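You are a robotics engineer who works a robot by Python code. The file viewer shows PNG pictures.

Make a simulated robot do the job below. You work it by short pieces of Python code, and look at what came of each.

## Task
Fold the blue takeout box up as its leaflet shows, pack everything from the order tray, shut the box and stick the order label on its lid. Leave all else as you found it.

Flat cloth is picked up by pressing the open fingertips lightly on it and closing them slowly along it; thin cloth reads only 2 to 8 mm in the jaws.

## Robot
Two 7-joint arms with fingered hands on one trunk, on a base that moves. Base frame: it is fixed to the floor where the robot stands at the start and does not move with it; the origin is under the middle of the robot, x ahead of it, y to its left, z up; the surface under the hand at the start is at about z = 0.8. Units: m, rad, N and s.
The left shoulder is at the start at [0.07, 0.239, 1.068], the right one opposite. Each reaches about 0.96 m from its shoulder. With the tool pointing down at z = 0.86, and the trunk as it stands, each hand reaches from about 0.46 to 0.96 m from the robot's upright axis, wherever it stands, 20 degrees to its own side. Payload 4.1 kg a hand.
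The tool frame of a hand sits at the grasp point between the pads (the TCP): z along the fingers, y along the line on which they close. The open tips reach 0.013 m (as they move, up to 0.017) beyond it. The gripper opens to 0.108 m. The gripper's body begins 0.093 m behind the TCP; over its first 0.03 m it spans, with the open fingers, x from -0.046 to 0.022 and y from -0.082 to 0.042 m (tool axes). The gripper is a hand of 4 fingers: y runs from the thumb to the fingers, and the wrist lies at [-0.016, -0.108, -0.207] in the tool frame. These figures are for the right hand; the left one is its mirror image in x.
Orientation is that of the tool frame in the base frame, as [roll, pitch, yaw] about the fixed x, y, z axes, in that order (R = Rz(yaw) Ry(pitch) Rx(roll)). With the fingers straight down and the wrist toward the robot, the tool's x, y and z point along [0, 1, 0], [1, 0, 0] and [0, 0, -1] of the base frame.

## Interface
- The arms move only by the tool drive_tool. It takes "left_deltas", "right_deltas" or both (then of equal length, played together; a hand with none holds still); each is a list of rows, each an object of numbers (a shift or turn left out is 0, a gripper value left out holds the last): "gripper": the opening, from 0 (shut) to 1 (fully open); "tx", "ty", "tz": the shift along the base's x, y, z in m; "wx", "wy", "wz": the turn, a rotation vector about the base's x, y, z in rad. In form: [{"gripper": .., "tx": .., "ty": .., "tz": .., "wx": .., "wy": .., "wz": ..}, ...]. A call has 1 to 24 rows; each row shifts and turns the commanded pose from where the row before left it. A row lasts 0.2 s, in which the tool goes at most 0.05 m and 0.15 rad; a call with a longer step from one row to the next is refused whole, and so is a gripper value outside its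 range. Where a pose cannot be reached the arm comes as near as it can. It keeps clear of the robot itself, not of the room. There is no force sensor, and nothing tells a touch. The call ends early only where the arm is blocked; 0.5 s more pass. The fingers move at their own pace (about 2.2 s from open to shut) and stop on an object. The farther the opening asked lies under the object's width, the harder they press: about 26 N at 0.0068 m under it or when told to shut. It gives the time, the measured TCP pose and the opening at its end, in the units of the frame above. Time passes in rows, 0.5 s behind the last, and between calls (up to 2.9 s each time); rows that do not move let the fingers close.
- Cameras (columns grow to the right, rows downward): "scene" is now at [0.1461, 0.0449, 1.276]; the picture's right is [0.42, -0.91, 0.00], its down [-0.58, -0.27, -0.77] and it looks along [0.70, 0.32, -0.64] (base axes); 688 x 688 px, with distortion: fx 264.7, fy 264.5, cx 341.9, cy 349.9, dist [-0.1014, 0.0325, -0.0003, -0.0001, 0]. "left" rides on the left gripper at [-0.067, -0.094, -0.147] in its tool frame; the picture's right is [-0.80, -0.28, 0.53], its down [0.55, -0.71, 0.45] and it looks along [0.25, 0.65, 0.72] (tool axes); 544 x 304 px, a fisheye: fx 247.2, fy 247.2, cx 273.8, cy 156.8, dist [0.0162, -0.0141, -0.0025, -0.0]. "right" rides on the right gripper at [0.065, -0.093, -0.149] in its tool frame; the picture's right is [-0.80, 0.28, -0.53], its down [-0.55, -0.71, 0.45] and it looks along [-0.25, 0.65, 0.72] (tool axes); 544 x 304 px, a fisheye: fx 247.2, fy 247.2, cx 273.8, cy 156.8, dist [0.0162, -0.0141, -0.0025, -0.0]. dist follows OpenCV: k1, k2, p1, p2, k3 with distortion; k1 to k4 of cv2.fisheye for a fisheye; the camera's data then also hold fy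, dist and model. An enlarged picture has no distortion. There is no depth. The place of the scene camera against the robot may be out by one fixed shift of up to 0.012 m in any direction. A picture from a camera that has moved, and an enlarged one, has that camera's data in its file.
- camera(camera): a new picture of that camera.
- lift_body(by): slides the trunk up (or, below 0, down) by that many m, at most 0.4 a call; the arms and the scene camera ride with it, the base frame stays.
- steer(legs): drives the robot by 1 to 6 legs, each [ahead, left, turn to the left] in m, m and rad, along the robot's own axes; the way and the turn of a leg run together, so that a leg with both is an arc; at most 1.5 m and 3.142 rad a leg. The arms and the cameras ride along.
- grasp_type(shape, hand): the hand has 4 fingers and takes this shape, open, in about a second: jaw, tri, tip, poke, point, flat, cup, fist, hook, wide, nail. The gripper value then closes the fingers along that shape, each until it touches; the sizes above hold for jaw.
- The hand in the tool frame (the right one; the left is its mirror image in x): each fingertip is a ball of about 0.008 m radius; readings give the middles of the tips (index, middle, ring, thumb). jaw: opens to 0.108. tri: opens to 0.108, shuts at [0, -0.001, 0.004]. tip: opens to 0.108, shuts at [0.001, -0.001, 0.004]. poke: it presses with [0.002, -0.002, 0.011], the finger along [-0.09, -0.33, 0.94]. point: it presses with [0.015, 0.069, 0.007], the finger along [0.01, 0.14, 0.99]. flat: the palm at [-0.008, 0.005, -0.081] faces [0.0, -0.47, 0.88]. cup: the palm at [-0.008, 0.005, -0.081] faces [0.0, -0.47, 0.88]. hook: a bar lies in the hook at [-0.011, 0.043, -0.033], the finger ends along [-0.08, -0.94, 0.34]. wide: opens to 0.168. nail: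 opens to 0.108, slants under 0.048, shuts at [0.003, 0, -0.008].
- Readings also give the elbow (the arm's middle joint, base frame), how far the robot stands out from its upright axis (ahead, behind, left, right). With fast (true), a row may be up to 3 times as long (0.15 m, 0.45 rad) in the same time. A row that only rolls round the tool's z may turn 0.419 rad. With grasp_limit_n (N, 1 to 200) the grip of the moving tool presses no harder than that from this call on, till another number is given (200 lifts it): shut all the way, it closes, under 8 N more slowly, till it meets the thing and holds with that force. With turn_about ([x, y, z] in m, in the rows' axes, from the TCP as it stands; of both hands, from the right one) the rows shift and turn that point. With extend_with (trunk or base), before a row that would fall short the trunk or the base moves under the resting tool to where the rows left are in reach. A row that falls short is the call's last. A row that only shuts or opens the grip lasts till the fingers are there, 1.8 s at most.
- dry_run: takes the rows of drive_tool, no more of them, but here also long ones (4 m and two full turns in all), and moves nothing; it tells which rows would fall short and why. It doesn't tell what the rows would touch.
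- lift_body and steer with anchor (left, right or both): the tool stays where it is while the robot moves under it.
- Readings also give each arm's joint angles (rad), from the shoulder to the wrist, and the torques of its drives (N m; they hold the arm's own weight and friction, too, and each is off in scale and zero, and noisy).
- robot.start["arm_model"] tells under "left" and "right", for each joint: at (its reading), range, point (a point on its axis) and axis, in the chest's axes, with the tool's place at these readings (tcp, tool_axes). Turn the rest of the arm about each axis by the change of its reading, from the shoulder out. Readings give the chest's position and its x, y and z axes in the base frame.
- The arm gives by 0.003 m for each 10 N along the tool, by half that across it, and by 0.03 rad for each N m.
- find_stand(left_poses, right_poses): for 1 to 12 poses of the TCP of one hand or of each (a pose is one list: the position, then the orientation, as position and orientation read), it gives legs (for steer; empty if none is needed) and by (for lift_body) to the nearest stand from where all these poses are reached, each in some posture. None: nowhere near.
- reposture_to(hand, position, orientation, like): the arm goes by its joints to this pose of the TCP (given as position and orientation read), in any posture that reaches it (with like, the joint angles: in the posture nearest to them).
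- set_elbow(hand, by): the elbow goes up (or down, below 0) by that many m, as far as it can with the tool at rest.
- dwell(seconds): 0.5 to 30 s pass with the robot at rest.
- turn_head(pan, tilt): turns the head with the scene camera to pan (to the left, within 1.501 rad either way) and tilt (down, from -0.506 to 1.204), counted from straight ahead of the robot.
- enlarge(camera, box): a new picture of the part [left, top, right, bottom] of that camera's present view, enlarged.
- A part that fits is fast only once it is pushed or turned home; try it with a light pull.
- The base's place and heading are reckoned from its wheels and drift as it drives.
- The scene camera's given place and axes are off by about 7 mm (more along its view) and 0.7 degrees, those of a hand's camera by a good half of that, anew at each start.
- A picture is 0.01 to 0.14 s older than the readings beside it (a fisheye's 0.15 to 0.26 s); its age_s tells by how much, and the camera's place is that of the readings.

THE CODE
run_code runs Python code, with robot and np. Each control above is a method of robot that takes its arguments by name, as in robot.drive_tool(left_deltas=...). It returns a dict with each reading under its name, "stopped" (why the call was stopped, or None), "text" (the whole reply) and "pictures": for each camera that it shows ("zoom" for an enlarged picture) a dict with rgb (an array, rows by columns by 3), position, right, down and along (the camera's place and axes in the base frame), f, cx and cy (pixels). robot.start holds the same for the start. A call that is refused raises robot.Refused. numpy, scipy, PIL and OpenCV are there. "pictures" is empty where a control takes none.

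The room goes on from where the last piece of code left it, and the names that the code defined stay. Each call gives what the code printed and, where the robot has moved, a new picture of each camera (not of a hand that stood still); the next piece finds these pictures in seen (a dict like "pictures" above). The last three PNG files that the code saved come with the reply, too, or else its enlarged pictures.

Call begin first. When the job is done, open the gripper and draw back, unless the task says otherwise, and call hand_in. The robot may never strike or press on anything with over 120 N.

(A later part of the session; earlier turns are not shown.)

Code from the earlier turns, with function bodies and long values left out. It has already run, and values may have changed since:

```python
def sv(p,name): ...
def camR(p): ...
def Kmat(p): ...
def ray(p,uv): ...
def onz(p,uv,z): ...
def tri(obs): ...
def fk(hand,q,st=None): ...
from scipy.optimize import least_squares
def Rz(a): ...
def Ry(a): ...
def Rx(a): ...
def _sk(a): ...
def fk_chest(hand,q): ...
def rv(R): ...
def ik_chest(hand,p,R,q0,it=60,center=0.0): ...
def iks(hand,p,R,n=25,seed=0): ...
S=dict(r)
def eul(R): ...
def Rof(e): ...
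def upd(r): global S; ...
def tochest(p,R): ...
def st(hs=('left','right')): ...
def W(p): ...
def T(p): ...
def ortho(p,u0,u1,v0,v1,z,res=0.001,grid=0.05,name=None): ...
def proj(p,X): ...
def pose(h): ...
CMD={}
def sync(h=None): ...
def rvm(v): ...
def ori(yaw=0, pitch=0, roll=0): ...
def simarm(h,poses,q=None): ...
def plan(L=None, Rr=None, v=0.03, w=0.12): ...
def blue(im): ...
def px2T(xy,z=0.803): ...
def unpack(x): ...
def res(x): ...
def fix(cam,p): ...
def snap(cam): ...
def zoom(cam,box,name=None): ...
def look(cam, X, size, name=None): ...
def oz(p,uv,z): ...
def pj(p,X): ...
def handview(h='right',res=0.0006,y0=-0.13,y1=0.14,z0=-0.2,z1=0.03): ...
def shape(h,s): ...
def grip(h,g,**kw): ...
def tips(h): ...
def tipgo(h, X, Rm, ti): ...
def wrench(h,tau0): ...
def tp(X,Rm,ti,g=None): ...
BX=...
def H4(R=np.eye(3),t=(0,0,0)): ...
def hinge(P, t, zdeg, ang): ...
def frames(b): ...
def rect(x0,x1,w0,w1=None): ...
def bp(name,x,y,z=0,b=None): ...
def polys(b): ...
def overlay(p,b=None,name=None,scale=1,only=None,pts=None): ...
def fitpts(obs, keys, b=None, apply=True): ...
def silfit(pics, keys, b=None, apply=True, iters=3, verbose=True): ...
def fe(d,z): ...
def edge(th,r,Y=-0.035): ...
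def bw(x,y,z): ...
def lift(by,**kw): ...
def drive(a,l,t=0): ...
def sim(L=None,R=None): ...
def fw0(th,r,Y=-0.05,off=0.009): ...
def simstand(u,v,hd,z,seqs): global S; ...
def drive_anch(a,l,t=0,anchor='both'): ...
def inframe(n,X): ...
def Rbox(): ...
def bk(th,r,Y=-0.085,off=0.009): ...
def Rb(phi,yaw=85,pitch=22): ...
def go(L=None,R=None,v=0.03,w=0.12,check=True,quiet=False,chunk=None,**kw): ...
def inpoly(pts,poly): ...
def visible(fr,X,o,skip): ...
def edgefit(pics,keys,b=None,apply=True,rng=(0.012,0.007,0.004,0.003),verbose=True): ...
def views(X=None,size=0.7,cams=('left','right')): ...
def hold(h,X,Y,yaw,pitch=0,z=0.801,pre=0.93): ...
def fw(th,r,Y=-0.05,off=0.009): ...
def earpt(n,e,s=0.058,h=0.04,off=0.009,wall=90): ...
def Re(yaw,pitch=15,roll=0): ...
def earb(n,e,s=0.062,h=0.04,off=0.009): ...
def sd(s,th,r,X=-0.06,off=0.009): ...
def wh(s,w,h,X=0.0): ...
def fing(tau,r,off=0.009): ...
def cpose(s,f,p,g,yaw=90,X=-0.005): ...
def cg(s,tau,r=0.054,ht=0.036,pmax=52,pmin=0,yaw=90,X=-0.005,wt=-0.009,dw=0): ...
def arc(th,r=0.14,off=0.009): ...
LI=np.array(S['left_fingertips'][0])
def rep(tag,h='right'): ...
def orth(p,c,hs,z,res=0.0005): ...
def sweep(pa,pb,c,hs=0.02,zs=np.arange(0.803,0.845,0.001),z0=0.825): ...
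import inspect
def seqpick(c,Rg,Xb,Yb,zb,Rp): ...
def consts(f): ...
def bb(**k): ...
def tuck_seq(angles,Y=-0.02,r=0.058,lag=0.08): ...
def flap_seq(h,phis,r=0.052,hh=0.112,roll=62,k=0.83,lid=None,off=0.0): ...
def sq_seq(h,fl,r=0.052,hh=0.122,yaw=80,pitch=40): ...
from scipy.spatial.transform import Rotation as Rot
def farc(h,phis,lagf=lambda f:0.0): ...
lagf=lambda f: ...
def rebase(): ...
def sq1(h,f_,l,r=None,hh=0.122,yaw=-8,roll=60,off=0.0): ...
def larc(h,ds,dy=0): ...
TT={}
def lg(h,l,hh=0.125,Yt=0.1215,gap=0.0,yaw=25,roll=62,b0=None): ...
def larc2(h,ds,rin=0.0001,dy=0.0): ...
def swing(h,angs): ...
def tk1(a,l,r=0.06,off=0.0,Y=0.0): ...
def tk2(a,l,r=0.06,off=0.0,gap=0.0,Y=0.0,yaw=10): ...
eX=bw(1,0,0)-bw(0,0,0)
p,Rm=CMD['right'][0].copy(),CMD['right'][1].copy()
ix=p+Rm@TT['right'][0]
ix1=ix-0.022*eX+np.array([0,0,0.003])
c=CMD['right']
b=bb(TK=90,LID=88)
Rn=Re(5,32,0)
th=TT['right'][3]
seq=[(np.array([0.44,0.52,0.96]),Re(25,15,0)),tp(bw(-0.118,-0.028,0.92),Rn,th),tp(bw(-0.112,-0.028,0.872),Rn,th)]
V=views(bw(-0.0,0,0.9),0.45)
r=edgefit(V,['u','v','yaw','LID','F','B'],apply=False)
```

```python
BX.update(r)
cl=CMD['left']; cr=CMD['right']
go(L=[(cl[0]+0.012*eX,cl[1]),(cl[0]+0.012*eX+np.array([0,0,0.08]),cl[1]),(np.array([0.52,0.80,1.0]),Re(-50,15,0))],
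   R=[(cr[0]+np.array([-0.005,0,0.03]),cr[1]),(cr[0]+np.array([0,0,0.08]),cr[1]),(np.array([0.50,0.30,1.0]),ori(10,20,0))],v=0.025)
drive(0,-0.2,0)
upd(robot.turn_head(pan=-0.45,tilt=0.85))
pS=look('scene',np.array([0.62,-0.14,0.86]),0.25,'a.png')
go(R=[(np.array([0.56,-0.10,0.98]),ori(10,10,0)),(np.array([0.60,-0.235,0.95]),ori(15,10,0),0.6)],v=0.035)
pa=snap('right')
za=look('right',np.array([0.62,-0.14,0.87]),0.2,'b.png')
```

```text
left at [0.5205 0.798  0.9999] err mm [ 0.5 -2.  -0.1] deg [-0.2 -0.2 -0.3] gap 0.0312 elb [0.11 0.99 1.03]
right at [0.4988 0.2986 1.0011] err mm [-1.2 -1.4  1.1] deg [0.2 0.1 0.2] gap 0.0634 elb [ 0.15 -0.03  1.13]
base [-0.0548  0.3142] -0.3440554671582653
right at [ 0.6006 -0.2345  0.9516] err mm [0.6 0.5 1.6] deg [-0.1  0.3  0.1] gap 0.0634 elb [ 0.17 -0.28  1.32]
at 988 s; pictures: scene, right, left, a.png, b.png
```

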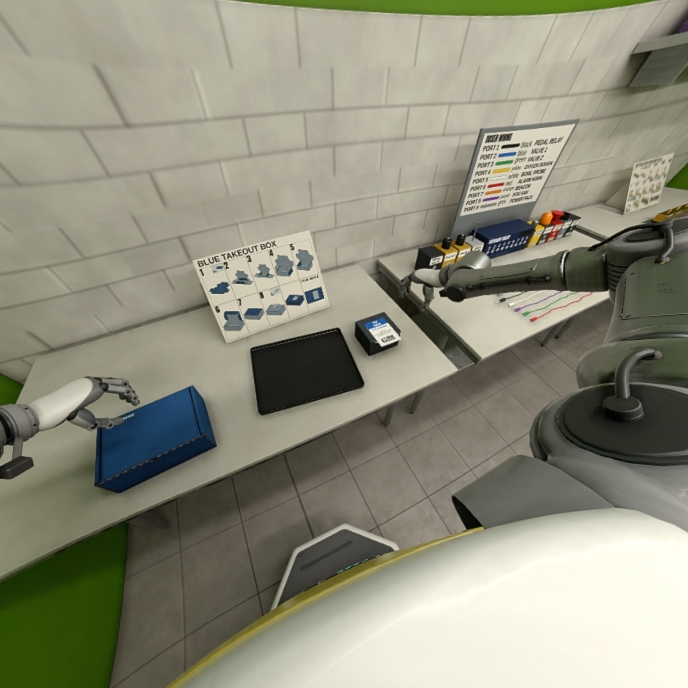

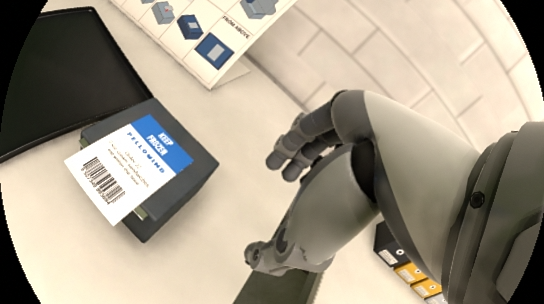

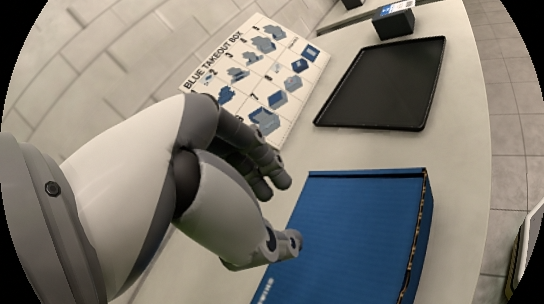

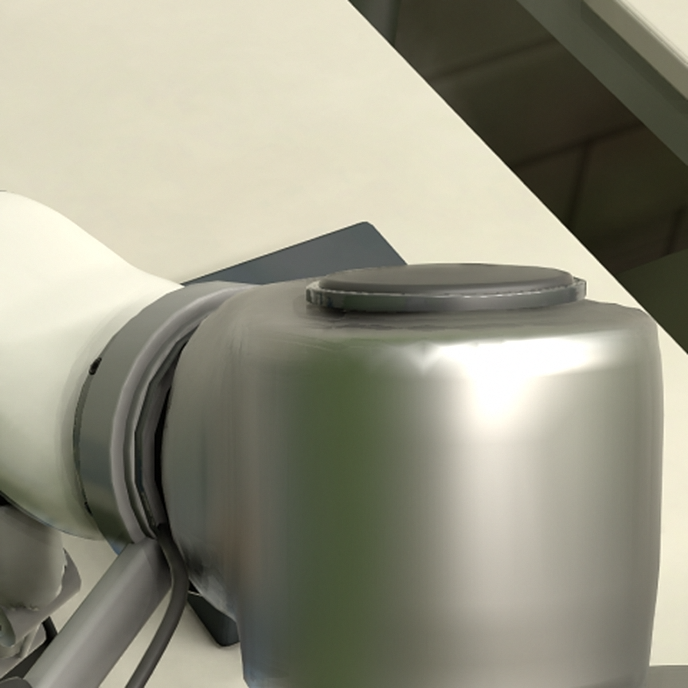

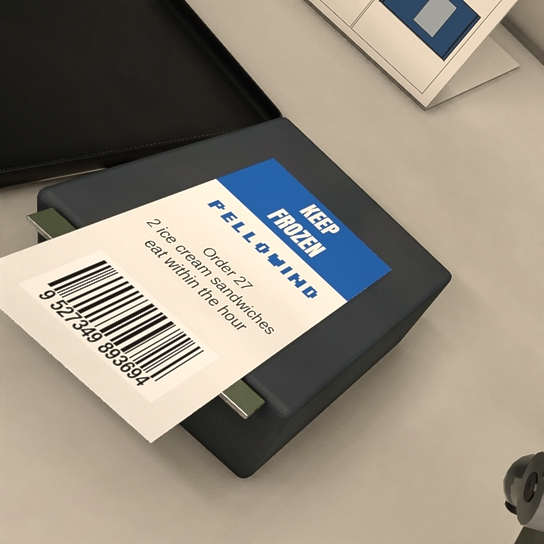

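```python
go(R=[(np.array([0.53,-0.20,0.93]),ori(20,30,0))],v=0.03)
zb=look('right',np.array([0.61,-0.14,0.87]),0.17,'a.png')
go(R=[(np.array([0.50,-0.25,0.86]),ori(25,45,0))],v=0.03)
zc=look('right',np.array([0.61,-0.14,0.87]),0.17,'b.png')
zs=look('scene',np.array([0.61,-0.14,0.86]),0.2,'c.png')
for z in (za,zb,zc,zs): print(T(z['position']).round(3))
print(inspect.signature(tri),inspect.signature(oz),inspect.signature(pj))
```

```text
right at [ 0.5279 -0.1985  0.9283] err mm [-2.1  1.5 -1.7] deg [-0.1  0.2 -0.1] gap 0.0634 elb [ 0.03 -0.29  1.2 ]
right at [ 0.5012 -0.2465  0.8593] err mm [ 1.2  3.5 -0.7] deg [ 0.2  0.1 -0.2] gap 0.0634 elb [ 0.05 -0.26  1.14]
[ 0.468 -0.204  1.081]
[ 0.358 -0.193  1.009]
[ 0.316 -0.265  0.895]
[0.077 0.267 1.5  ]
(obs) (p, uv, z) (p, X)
at 992 s; pictures: scene, right, a.png, b.png, c.png
```

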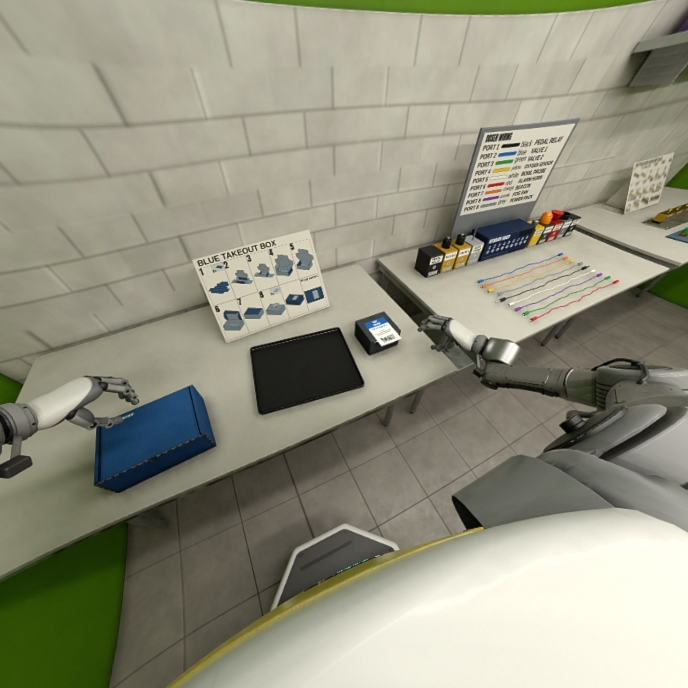

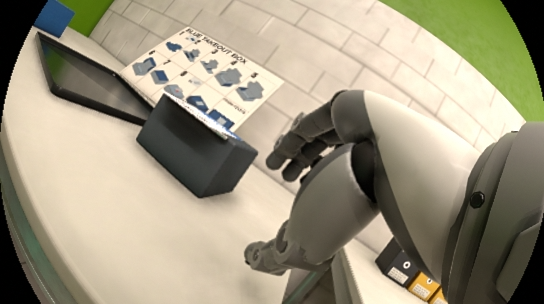

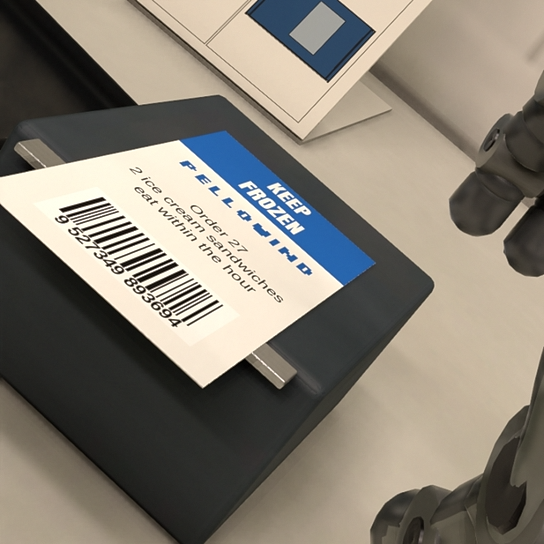

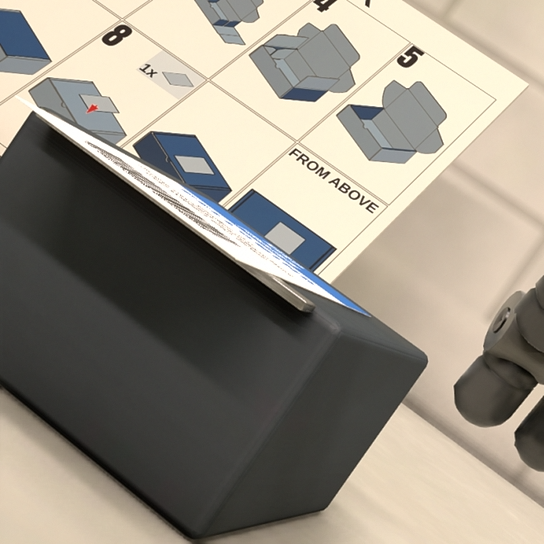

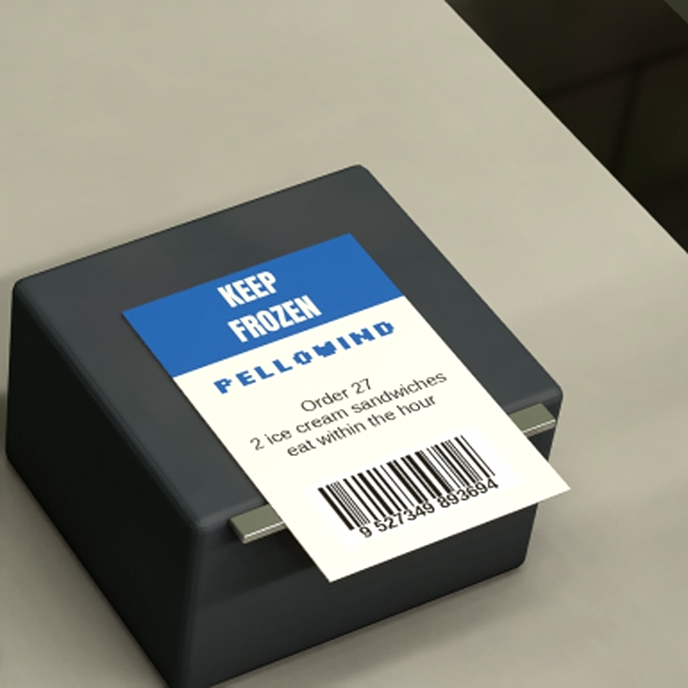

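```python
def tr(obs):
    o=tri(obs)
    X=o[0] if isinstance(o,tuple) else o
    X=T(np.array(X)); print(X.round(4),[np.round(np.array(pj(p,X)).ravel()-np.array(uv),1).tolist() for p,uv in obs]); return X
BLc=tr([(za,(273,158)),(zb,(224,131)),(zs,(122,311))])
BRc=tr([(za,(393,267)),(zb,(377,263)),(zc,(372,317)),(zs,(350,233))])
FRc=tr([(za,(151,443)),(zb,(202,388)),(zc,(245,267)),(zs,(571,489))])
FLc=tr([(zc,(15,95)),(zs,(330,582))])
print('plate R'); tr([(za,(247,417)),(zb,(284,383)),(zc,(306,305)),(zs,(556,421))])
print('plate L'); tr([(za,(27,216)),(zb,(16,146)),(zs,(245,537))])
print('blk FR bottom'); tr([(za,(243,478)),(zc,(200,539)),(zs,(523,566))])
for p,uv in [(zs,(330,582)),(zs,(571,489)),(zs,(350,233)),(zs,(122,311))]: print(oz(p,uv,FRc[2]))
```

```text
[ 0.6396 -0.0816  0.8741] [[-2.3, 1.2], [-1.2, 1.0], [-1.2, -5.9]]
[ 0.6412 -0.1582  0.874 ] [[-1.1, 3.7], [-1.7, 1.6], [-2.7, -2.0], [-1.8, -9.3]]
[ 0.5271 -0.1592  0.8725] [[3.2, 3.2], [2.4, 4.9], [-12.4, -6.0], [-1.9, -7.3]]
[ 0.5255 -0.0831  0.8726] [[-7.0, 0.5], [1.4, -6.1]]
plate R
[ 0.5509 -0.1704  0.8719] [[-0.3, 2.0], [-1.1, 3.6], [-4.4, -2.0], [-1.5, -6.7]]
plate L
[ 0.5501 -0.07    0.8719] [[-3.1, 3.3], [-1.0, 0.1], [-3.2, -5.1]]
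blk FR bottom
[ 0.5602 -0.1794  0.7991] [[0.3, 3.3], [-10.3, 0.6], [-0.7, -9.6]]
[[ 0.524  -0.0816  0.8725]]
[[ 0.5246 -0.1581  0.8725]]
[[ 0.6388 -0.1575  0.8725]]
[[ 0.6388 -0.0816  0.8725]]
at 992 s; pictures: none, as the robot has not moved
```

```python
p=snap('scene'); o=ortho(p,0.30,0.75,-0.40,0.10,0.80,res=0.001,grid=0.05,name='o1.png')
am=robot.start['arm_model']['right']
print({k:(v if k!='joints' else len(v)) for k,v in am.items()} if isinstance(am,dict) else am)
Rq=ori(0.7,65,0)
PZ=np.array([0,-0.003,0.0037])
lab=np.array([0.5385,-0.116,0.873])
pk=tp(lab,Rq,PZ)
print(pk[0],'wrist',pk[0]+Rq@np.array([-0.016,-0.108,-0.207]))
pre=(pk[0]+np.array([-0.035,0,0.003]),Rq,0.3)
sim(R=[(np.array([0.49,-0.2,0.90]),ori(10,55,0)),pre,pk])
```

```text
{'at': [1.86611, 0.52761, -1.10584, 1.37951, -1.88932, 1.64026, -1.93121], 'range': [[-1.15192, 2.96706], [-0.40143, 2.56563], [-2.56563, 2.56563], [0.03491, 2.51327], [-2.86234, 2.86234], [-2.00713, 2.00713], [-3.00197, 3.00197]], 'point': [[0.0663, -0.1681, 0.0002], [0.087, -0.2334, 0.0269], [0.1939, -0.2487, 0.066], [0.4454, -0.2534, 0.1639], [0.4989, -0.1649, 0.2019], [0.5038, 0.0676, 0.2261], [0.5371, 0.0677, 0.1824]], 'axis': [[-0.001, -0.956, 0.2934], [0.2943, -0.2806, -0.9136], [0.9308, -0.1326, 0.3405], [-0.3602, -0.1754, 0.9162], [0.2376, 0.9325, 0.2719], [-0.744, 0.3547, -0.5663], [0.6065, 0.0028, -0.7951]], 'slides': [False, False, False, False, False, False, False], 'tcp': [0.6132, 0.0845, 0.0198], 'tool_axes': [[0.0, 1.0, 0.0035], [1.0, -0.0001, 0.0059], [0.0059, 0.0035, -1.0]]}
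[ 0.5364 -0.116   0.8773] wrist [ 0.3034 -0.1349  0.8669]
right [-0.1488  0.5081 -0.1991  1.6096  0.7936  0.4321 -0.3236] {'err': 0.0, 'maxv': -0.106, 'minz': 0.867, 'mg': 0.818, 'dq': 0.182}
at 992 s; pictures: o1.png
```

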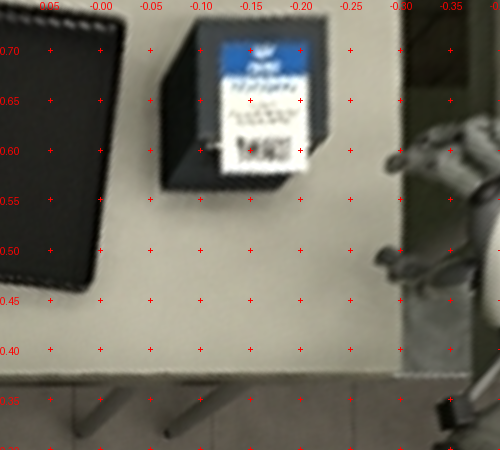

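```python
Rq=ori(0.7,68,0)
pk=tp(lab,Rq,PZ)
pre=(pk[0]+np.array([-0.035,0,0.002]),Rq,0.3)
go(R=[(np.array([0.485,-0.22,0.89]),ori(12,52,0),0.3),(np.array([0.485,-0.13,0.895]),ori(2,62,0),0.3),pre],v=0.02)
print(tips('right').round(4))
z1=look('right',np.array([0.535,-0.12,0.873]),0.14,'a.png')
z2=look('scene',np.array([0.45,-0.12,0.86]),0.4,'b.png')
z3=look('left',np.array([0.45,-0.12,0.86]),0.4,'c.png')
print([np.round(pj(z1,X),1) for X in (FRc,FLc)])
```

```text
right at [ 0.5006 -0.1143  0.8798] err mm [-0.6  1.7  0.6] deg [-0.1 -0.1  0.1] gap 0.0329 elb [-0.05 -0.1   0.98]
[[ 0.5125 -0.1058  0.9008]
 [ 0.5146 -0.125   0.9008]
 [ 0.5109 -0.1418  0.9018]
 [ 0.4948 -0.1168  0.8559]]
[array([[402.1, 325. ]]), array([[174.6, 184.5]])]
at 995 s; pictures: scene, right, a.png, b.png, c.png
```

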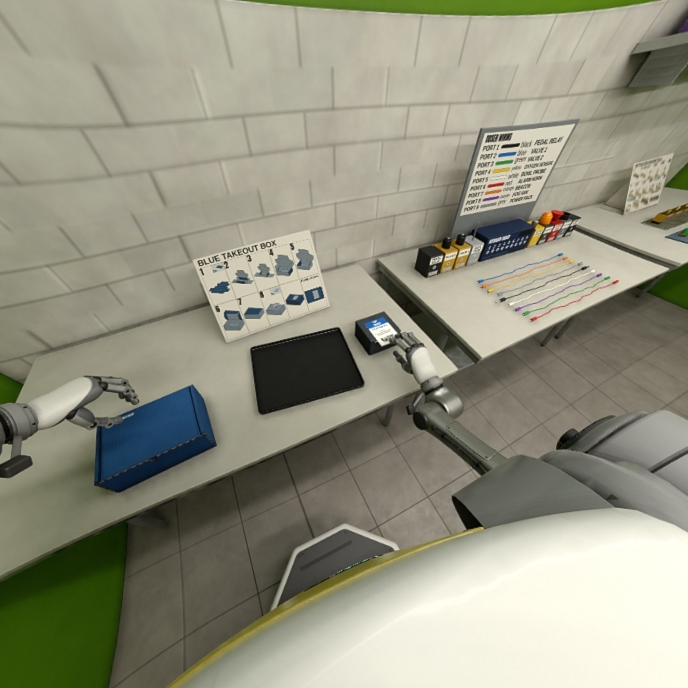

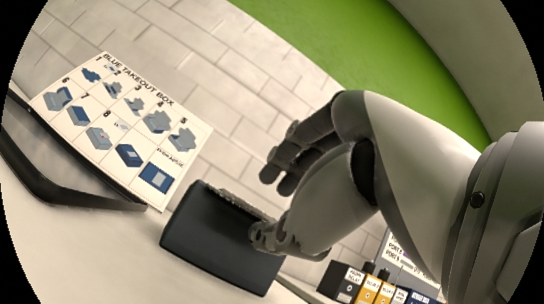

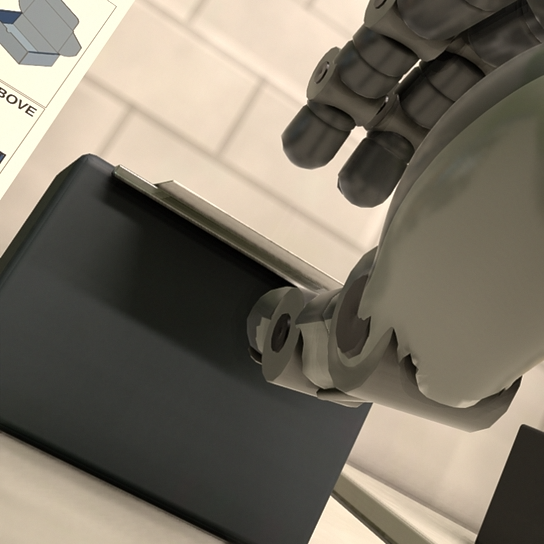

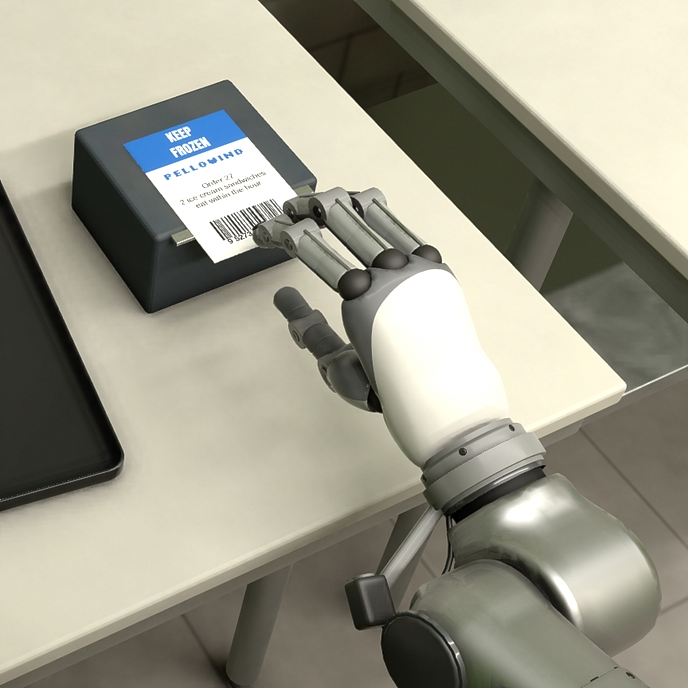

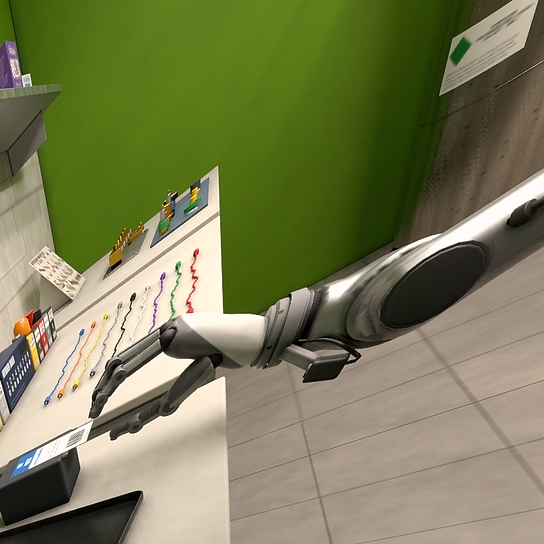

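```python
lab=np.array([0.5395,-0.117,0.8735])
pk=tp(lab,Rq,PZ)
go(R=[pk],v=0.008)
print(tips('right').round(4))
z0=look('left',np.array([0.55,-0.12,0.87]),0.16,'a.png')
grip('right',0.0,grasp_limit_n=10)
upd(robot.dwell(seconds=0.8))
print(tips('right').round(4),S['right_finger_gap'])
z2=look('scene',np.array([0.56,-0.12,0.87]),0.2,'b.png')
z3=look('left',np.array([0.55,-0.12,0.87]),0.16,'c.png')
```

```text
Traceback (most recent call last):
  File "code166", line 3, in <module>
    go(R=[pk],v=0.008)
    ~~^^^^^^^^^^^^^^^^
  File "code61", line 11, in go
    raise Exception('check failed %s %s q=%s'%(k,wr,q.round(2)))
Exception: check failed right {'err': 0.0, 'maxv': -0.104, 'minz': 0.855, 'mg': 0.899, 'dq': 0.024} q=[-0.13  0.5  -0.22  1.55  0.72  0.52 -0.25]
at 995 s; pictures: none, as the robot has not moved
```

```python
go(R=[pk],v=0.008,check=False)
print(tips('right').round(4))
z0=look('left',np.array([0.47,-0.12,0.86]),0.3,'a.png')
grip('right',0.0,grasp_limit_n=10)
upd(robot.dwell(seconds=0.8))
print(tips('right').round(4),S['right_finger_gap'])
z2=look('scene',np.array([0.56,-0.12,0.87]),0.2,'b.png')
z3=look('left',np.array([0.55,-0.12,0.87]),0.16,'c.png')
```

```text
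right at [ 0.537  -0.1168  0.8782] err mm [-0.2  0.3  0.5] deg [-0.1  0.   0.1] gap 0.0329 elb [-0.02 -0.1   0.98]
[[ 0.5489 -0.1083  0.8992]
 [ 0.551  -0.1275  0.8991]
 [ 0.5473 -0.1442  0.9002]
 [ 0.5311 -0.1193  0.8543]]
[[ 0.5427 -0.1076  0.8808]
 [ 0.5427 -0.1268  0.8804]
 [ 0.5396 -0.144   0.8814]
 [ 0.5363 -0.1156  0.869 ]] 0.0002
at 1000 s; pictures: scene, right, a.png, b.png, c.png
```

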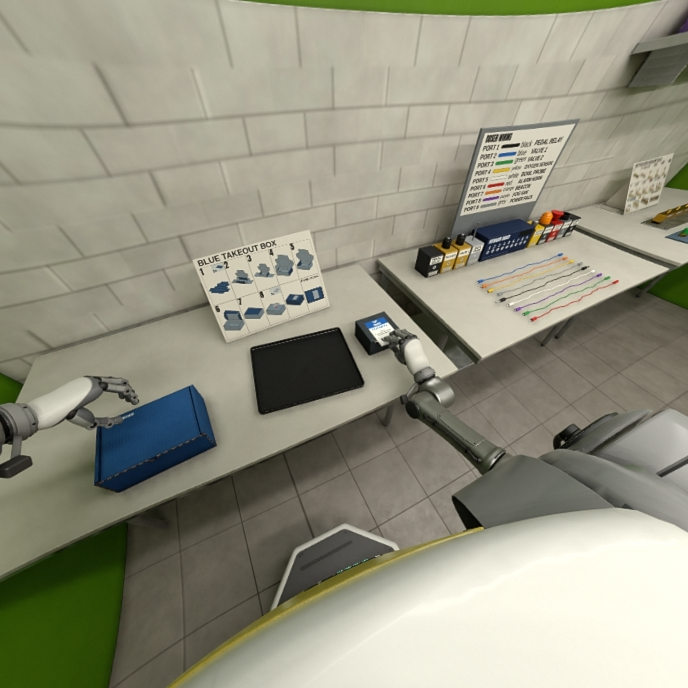

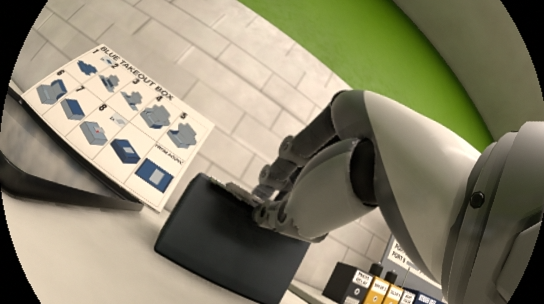

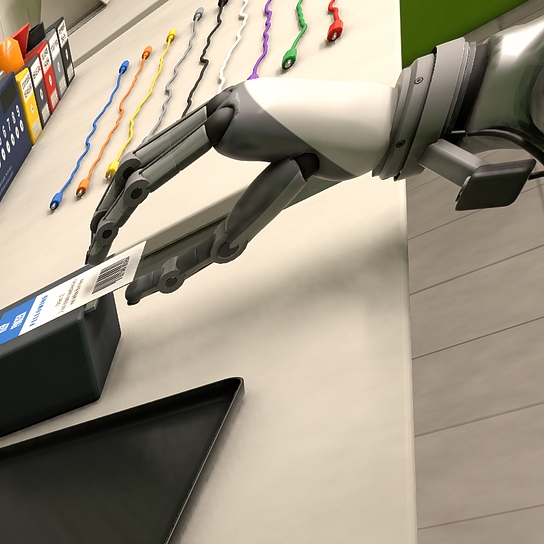

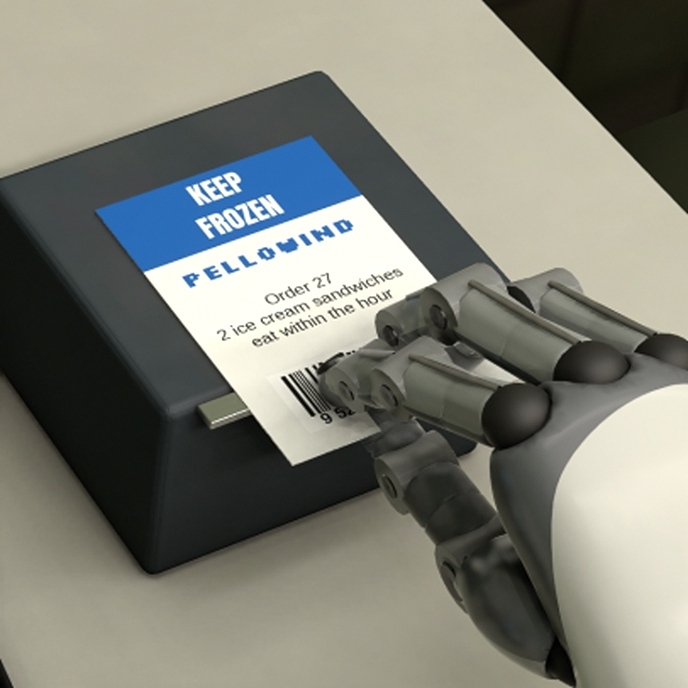

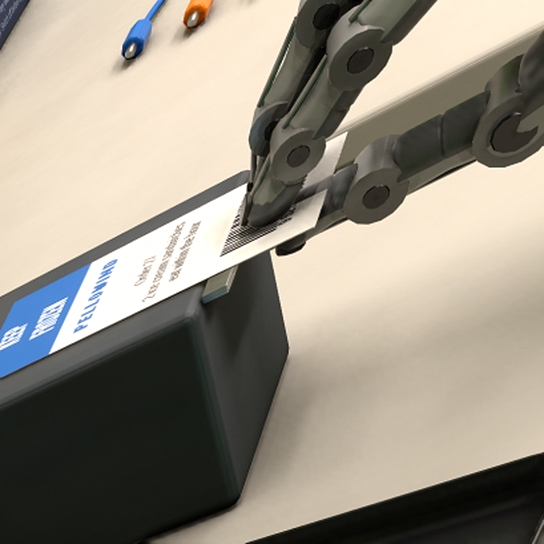

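```python
far=np.array([0.640,-0.117,0.8735]); Lr=far[0]-lab[0]
def peel(a): return tp(far+np.array([-Lr*np.cos(np.radians(a)),0,Lr*np.sin(np.radians(a))]),Rq,PZ)
go(R=[peel(a) for a in (4,8,12,16)],v=0.004,check=False)
z2=look('scene',np.array([0.57,-0.12,0.88]),0.2,'a.png')
z3=look('left',np.array([0.57,-0.12,0.88]),0.18,'b.png')
print(tips('right').round(4))
```

```text
right at [ 0.539  -0.1162  0.9054] err mm [-2.1  0.8  0. ] deg [-0.1  0.   0.1] gap 0.0002 elb [-0.02 -0.1   0.98]
[[ 0.5444 -0.1069  0.9075]
 [ 0.5446 -0.1258  0.9067]
 [ 0.5397 -0.1431  0.9068]
 [ 0.5379 -0.1149  0.8957]]
at 1002 s; pictures: scene, right, a.png, b.png
```

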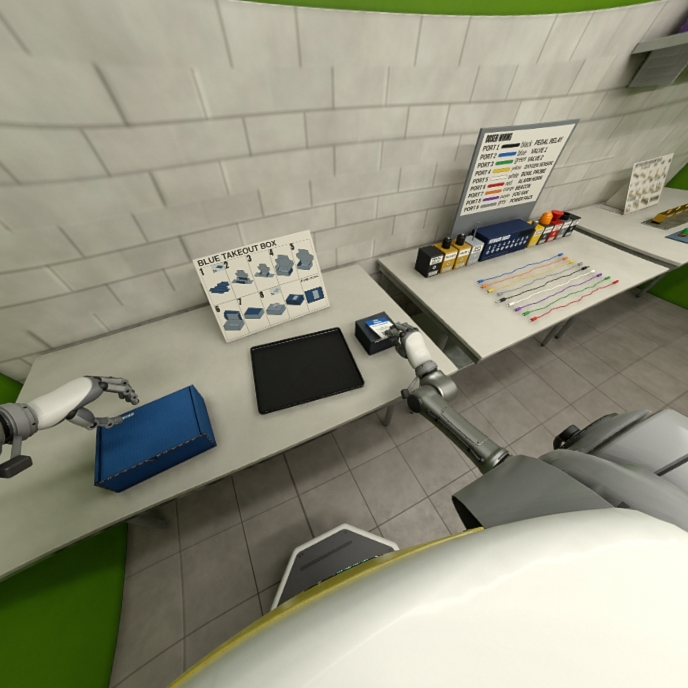

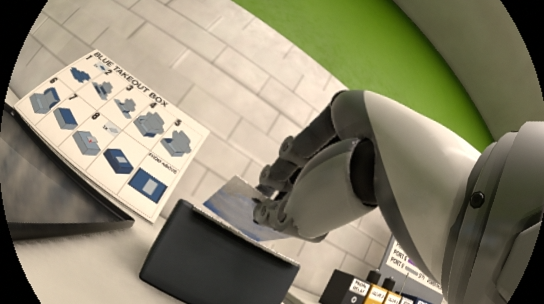

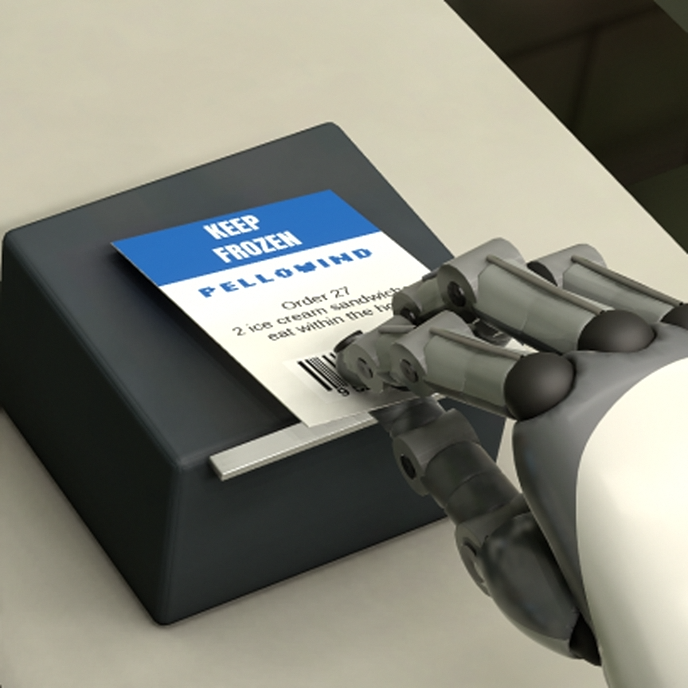

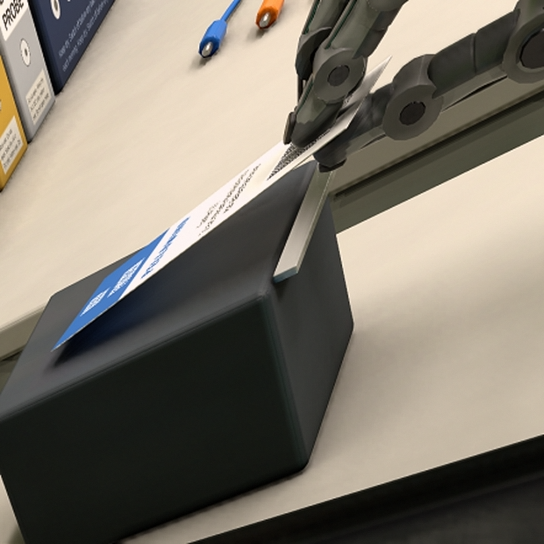

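```python
c=CMD['right']
go(R=[(c[0]+np.array([0,0,0.03]),Rq),(c[0]+np.array([-0.01,0.0,0.08]),Rq)],v=0.012,check=False)
go(R=[(np.array([0.50,0.15,0.985]),Rq)],v=0.02)
P,Rm=pose('right')[:2]
cen=P+Rm@np.array([0,-0.01,0.05])
za=look('scene',cen,0.18,'a.png')
zb=look('left',cen,0.16,'b.png')
zc=look('right',cen,0.16,'c.png')
```

```text
right at [ 0.5307 -0.1161  0.9856] err mm [-0.4  0.9  0.2] deg [-0.1  0.   0.1] gap 0.0002 elb [-0.04 -0.08  0.97]
right at [0.4987 0.1528 0.9853] err mm [-1.3  2.8  0.3] deg [-0.1 -0.  -0.1] gap 0.0002 elb [-0.03 -0.05  0.96]
at 1008 s; pictures: scene, right, a.png, b.png, c.png
```

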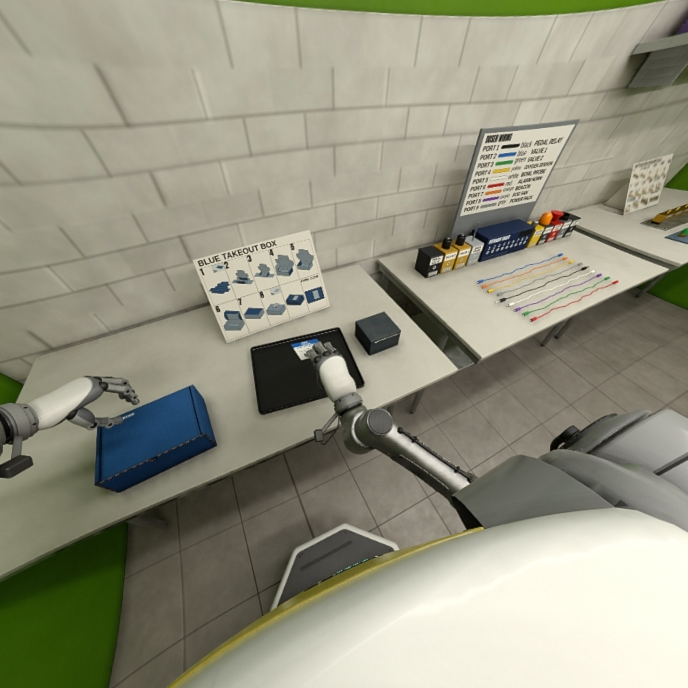

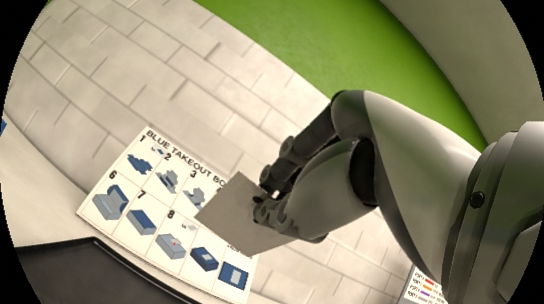

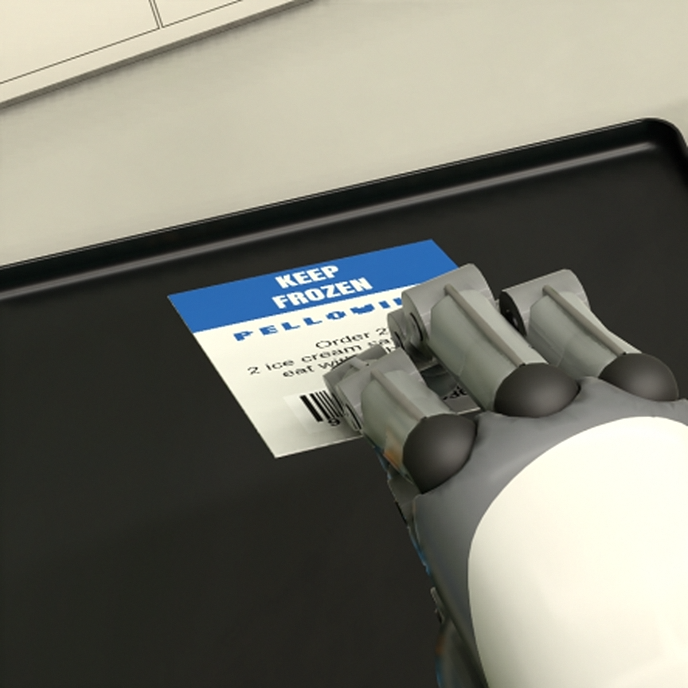

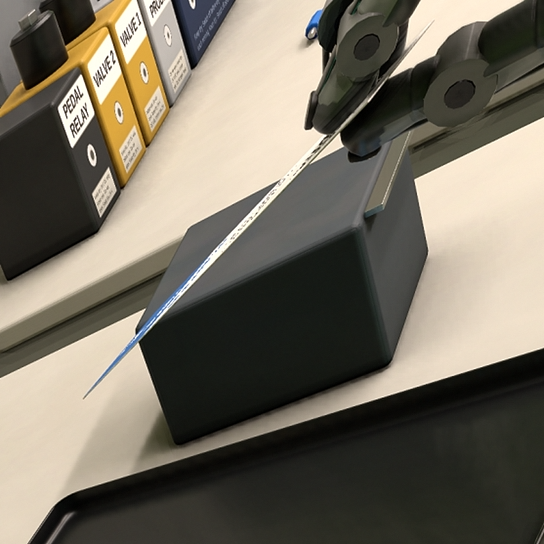

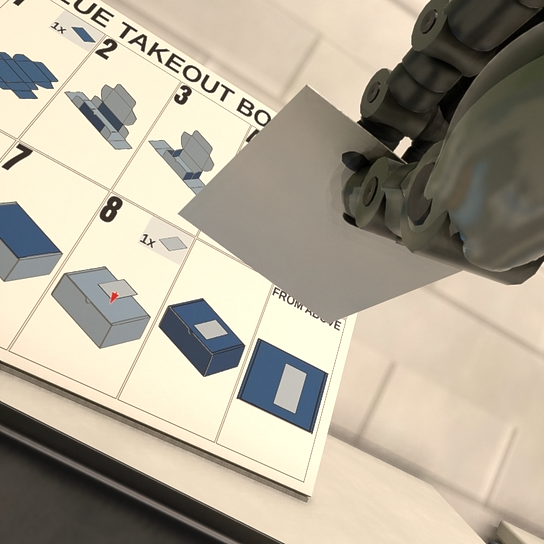

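```python
A1=tr([(za,(167,295)),(zb,(82,399)),(zc,(178,213))])   # far left
A2=tr([(za,(431,239)),(zc,(333,323))])   # far right
A3=tr([(za,(277,458)),(zc,(307,85))])    # near left
LC=(np.array([A1,A2,A3])-P)@Rm; print(LC.round(4),np.linalg.norm(A1-A2),np.linalg.norm(A1-A3))
# leaflet top view
from PIL import Image
import cv2
d=T(np.array(zc['position']))
rr=ray(zc,(289,388)); print(type(rr))
Xl=None
o_,dv=(rr if isinstance(rr,tuple) else (np.array(zc['position']),rr))
Xl=T(np.array(o_)+0.55*np.array(dv).ravel()/np.linalg.norm(dv))
zl=look('right',Xl,0.13,'a.png')
```

```text
[0.594  0.1863 0.9434] [[-0.8, -6.5], [4.1, -1.3], [-3.3, 1.0]]
[0.5854 0.1113 0.9369] [[3.1, 0.1], [-1.8, -1.2]]
[0.4872 0.1863 0.99  ] [[1.1, -0.2], [-0.9, -0.4]]
[[ 0.0326 -0.0031  0.1043]
 [-0.0423 -0.0127  0.0981]
 [ 0.0337  0.0002 -0.0122]] 0.07580945866766048 0.11654598057457731
<class 'numpy.ndarray'>
at 1008 s; pictures: a.png
```

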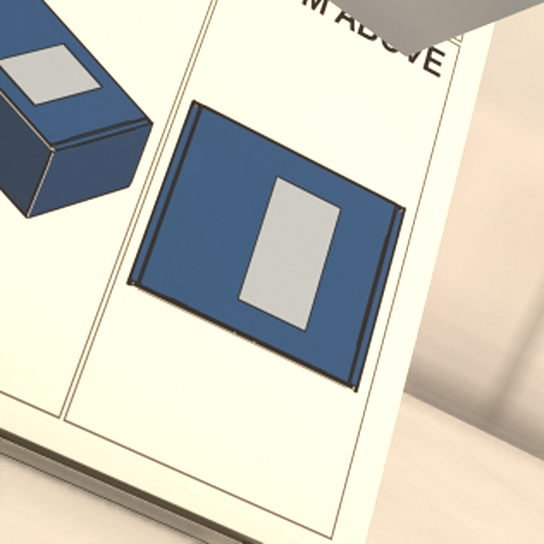

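```python
src=np.float32([(194,100),(405,209),(356,391),(128,283)]); dst=np.float32([(0.085,0.128),(0.085,-0.128),(-0.085,-0.128),(-0.085,0.128)])
Hm=cv2.getPerspectiveTransform(src,dst)
q=cv2.perspectiveTransform(np.float32([[(278,177),(341,209),(305,331),(238,299)]]),Hm)[0]
print(q.round(4),q.mean(0))
Hs=cv2.getPerspectiveTransform(src,np.float32([(50,50),(50+768,50),(50+768,50+510),(50,50+510)]))
Image.fromarray(cv2.warpPerspective(np.array(zl['rgb']),Hs,(868,610))).save('a.png')
```

```text
[[ 0.0566  0.0176]
 [ 0.0567 -0.0584]
 [-0.0572 -0.0581]
 [-0.0574  0.0186]] [-0.0003 -0.02  ]
at 1008 s; pictures: a.png
```

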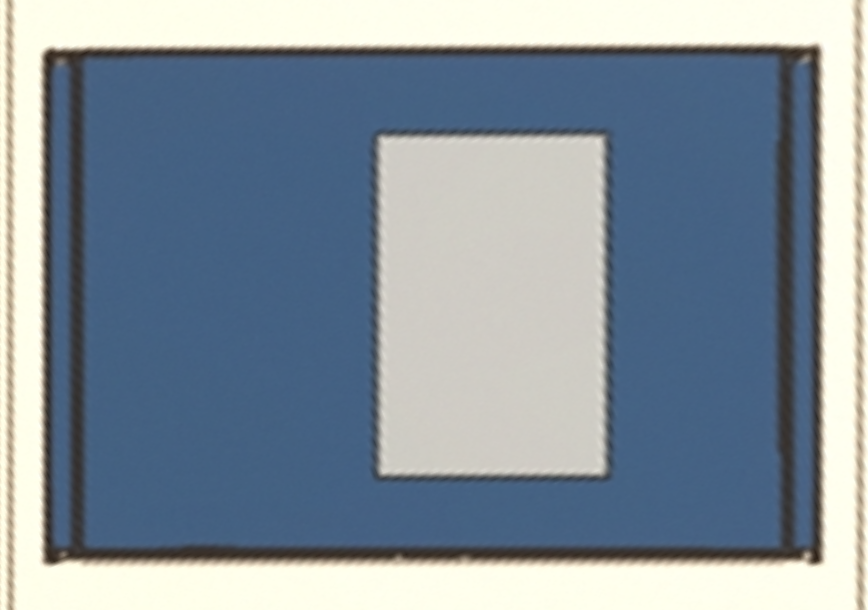

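```python
LM=np.array([[0.057,0.038,0],[0.057,-0.038,0],[-0.057,0.038,0],[-0.057,-0.038,0]])  # far L, far R, near L, near R
obsL=[(za,0,(167,295)),(zb,0,(82,399)),(zc,0,(178,213)),(za,1,(431,239)),(zc,1,(333,323)),(za,2,(277,458)),(zc,2,(307,85)),(zb,3,(433,21))]
def fitlab(obs,P,Rm,x0=None):
    R00=np.array([[0,1,0],[0,0,1],[1,0,0]],float)   # label axes in tool: x->z, y->x, z->y
    def pts(x): return P+((LM@(Rot.from_rotvec(x[3:6]).as_matrix()@R00).T)+x[:3])@Rm.T
    def f_(x):
        X=pts(x); out=[]
        for p,i,uv in obs:
            e=np.array(pj(p,X[i])).ravel()-np.array(uv); d=np.linalg.norm(T(np.array(p['position']))-X[i])
            out+=list(e*d/p['f']*1000/(0.5+2*d))
        return np.array(out)
    s=least_squares(f_,np.array([-0.004,-0.004,0.046,0,0,0.]) if x0 is None else x0)
    print(s.x[:3].round(4),np.degrees(s.x[3:]).round(1),s.fun.round(1))
    return s.x[:3],Rot.from_rotvec(s.x[3:6]).as_matrix()@R00
lc,lR=fitlab(obsL,P,Rm)
def labpose(tilt,dz=0.0,Xf=0.057,Y=-0.020,zl=None):
    # tool pose that puts the label's far edge on the lid with the given tilt
    Rl_=Rbox()@Ry(np.radians(tilt)); far=bw(Xf,Y,(zl or 0.8845)+dz)
    c=far-Rl_@np.array([0.057,0,0]); Rt_=Rl_@lR.T
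    return (c-Rt_@lc,Rt_)
q=labpose(22); print(q[0],q[1].round(2),'wrist',q[0]+q[1]@np.array([-0.016,-0.108,-0.207]))
Lp=[tp(bw(0.042,-0.02,0.93),Re(-80,25,0),LI),tp(bw(0.042,-0.02,0.893),Re(-80,25,0),LI),tp(bw(-0.045,-0.04,0.893),Re(-80,25,0),LI)]
for (u,v,z) in [(-0.10,0.52,1.32),(-0.10,0.56,1.25),(-0.055,0.54,1.25)]:
    print(u,v,z); simstand(u,v,0,z,[('right',[labpose(22,0.05),labpose(22)]),('left',Lp)])
```

```text
[-0.0055 -0.0049  0.0476] [ 2.1 -0.8  7. ] [ 0.2 -1.5  0.6 -0.7 -0.3  0.6  0.1 -1.7 -1.9 -0.  -0.2 -1.7 -0.6  0.7  1.  -0.9]
[0.4929 0.5837 0.9262] [[-0.14  0.33  0.93]
 [ 0.98  0.15  0.1 ]
 [-0.11  0.93 -0.34]] wrist [0.2665 0.5315 0.8978]
-0.1 0.52 1.32
  right [ 0.3   0.18 -0.98  1.43 -1.71 -0.91  1.87] 0.0 0.583 elb [0.1  0.24 0.96]
  right [ 0.32  0.17 -1.02  1.27 -1.79 -0.97  2.03] 0.0 0.573 elb [0.11 0.25 0.96]
  left [ 0.77  0.76 -0.87  1.38  2.02 -0.75 -1.15] 0.0 0.838 elb [0.24 0.97 1.14]
  left [ 0.74  0.7  -0.85  1.28  2.04 -0.78 -1.25] 0.0 0.827 elb [0.24 0.95 1.12]
  left [ 0.66  0.84 -1.01  1.68  1.89 -0.51 -1.01] 0.0 0.837 elb [0.2  1.   1.13]
-0.1 0.56 1.25
  right [ 0.28  0.26 -0.91  1.69 -1.53 -0.83  1.64] 0.0 0.66 elb [0.1  0.25 0.89]
  right [ 0.27  0.27 -0.95  1.56 -1.65 -0.87  1.82] 0.0 0.672 elb [0.09 0.25 0.89]
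  left [ 0.82  0.79 -0.86  1.57  1.86 -0.72 -0.87] 0.0 0.947 elb [0.25 1.01 1.09]
  left [ 0.78  0.74 -0.86  1.49  1.87 -0.72 -0.96] 0.0 0.99 elb [0.25 1.   1.07]
  left [ 0.72  0.87 -1.02  1.85  1.61 -0.49 -0.62] 0.0 0.662 elb [0.22 1.04 1.08]
-0.055 0.54 1.25
  right [ 0.25  0.25 -1.02  1.75 -1.54 -0.93  1.57] 0.0 0.65 elb [0.13 0.24 0.89]
  right [ 0.24  0.26 -1.05  1.62 -1.64 -0.97  1.75] 0.0 0.664 elb [0.13 0.23 0.89]
  left [ 0.75  0.9  -0.88  1.75  1.84 -0.64 -0.81] 0.0 0.766 elb [0.27 1.03 1.1 ]
  left [ 0.71  0.86 -0.89  1.68  1.85 -0.65 -0.9 ] 0.0 0.835 elb [0.26 1.02 1.08]
  left [ 0.67  0.97 -1.06  2.    1.52 -0.42 -0.54] 0.0 0.513 elb [0.23 1.05 1.09]
at 1008 s; pictures: none, as the robot has not moved
```

```python
drive(-0.045,0.205,0)
upd(robot.turn_head(pan=-0.15,tilt=0.85))
shape('left','point')
go(L=[tp(np.array([0.56,0.72,0.99]),Re(-75,25,0),LI)],v=0.025)
V=views(bw(0,0,0.88),0.45)
r=edgefit(V,['u','v','yaw'],rng=(0.016,0.01,0.006,0.004,0.003))
overlay(V[0],name='a.png'); overlay(V[1],name='b.png',scale=2)
q=labpose(22,0.025)
go(R=[(np.array([0.47,0.50,0.985]),Rq),(q[0]+np.array([0,0,0.015]),q[1]),q],v=0.02)
V=views(bw(0,0,0.88),0.45)
r=edgefit(V,['u','v','yaw'],apply=False)
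```

```text
base [-0.1007  0.5179] -0.17216812861901815
left at [0.5518 0.7812 0.9597] err mm [-1.4 -2.5 -0.9] deg [-0.2 -0.1  0.1] gap 0.1036 elb [0.16 0.97 1.06]
{'u': 0.5331, 'v': 0.6002, 'yaw': 4.7} n 601 inl 402
right at [0.4944 0.5813 0.951 ] err mm [-0.9 -1.  -0.2] deg [ 0.1 -0.1 -0. ] gap 0.0002 elb [0.07 0.25 0.95]
{'u': 0.5331, 'v': 0.6001, 'yaw': 4.7} n 522 inl 305
at 1019 s; pictures: scene, right, left, a.png, b.png
```

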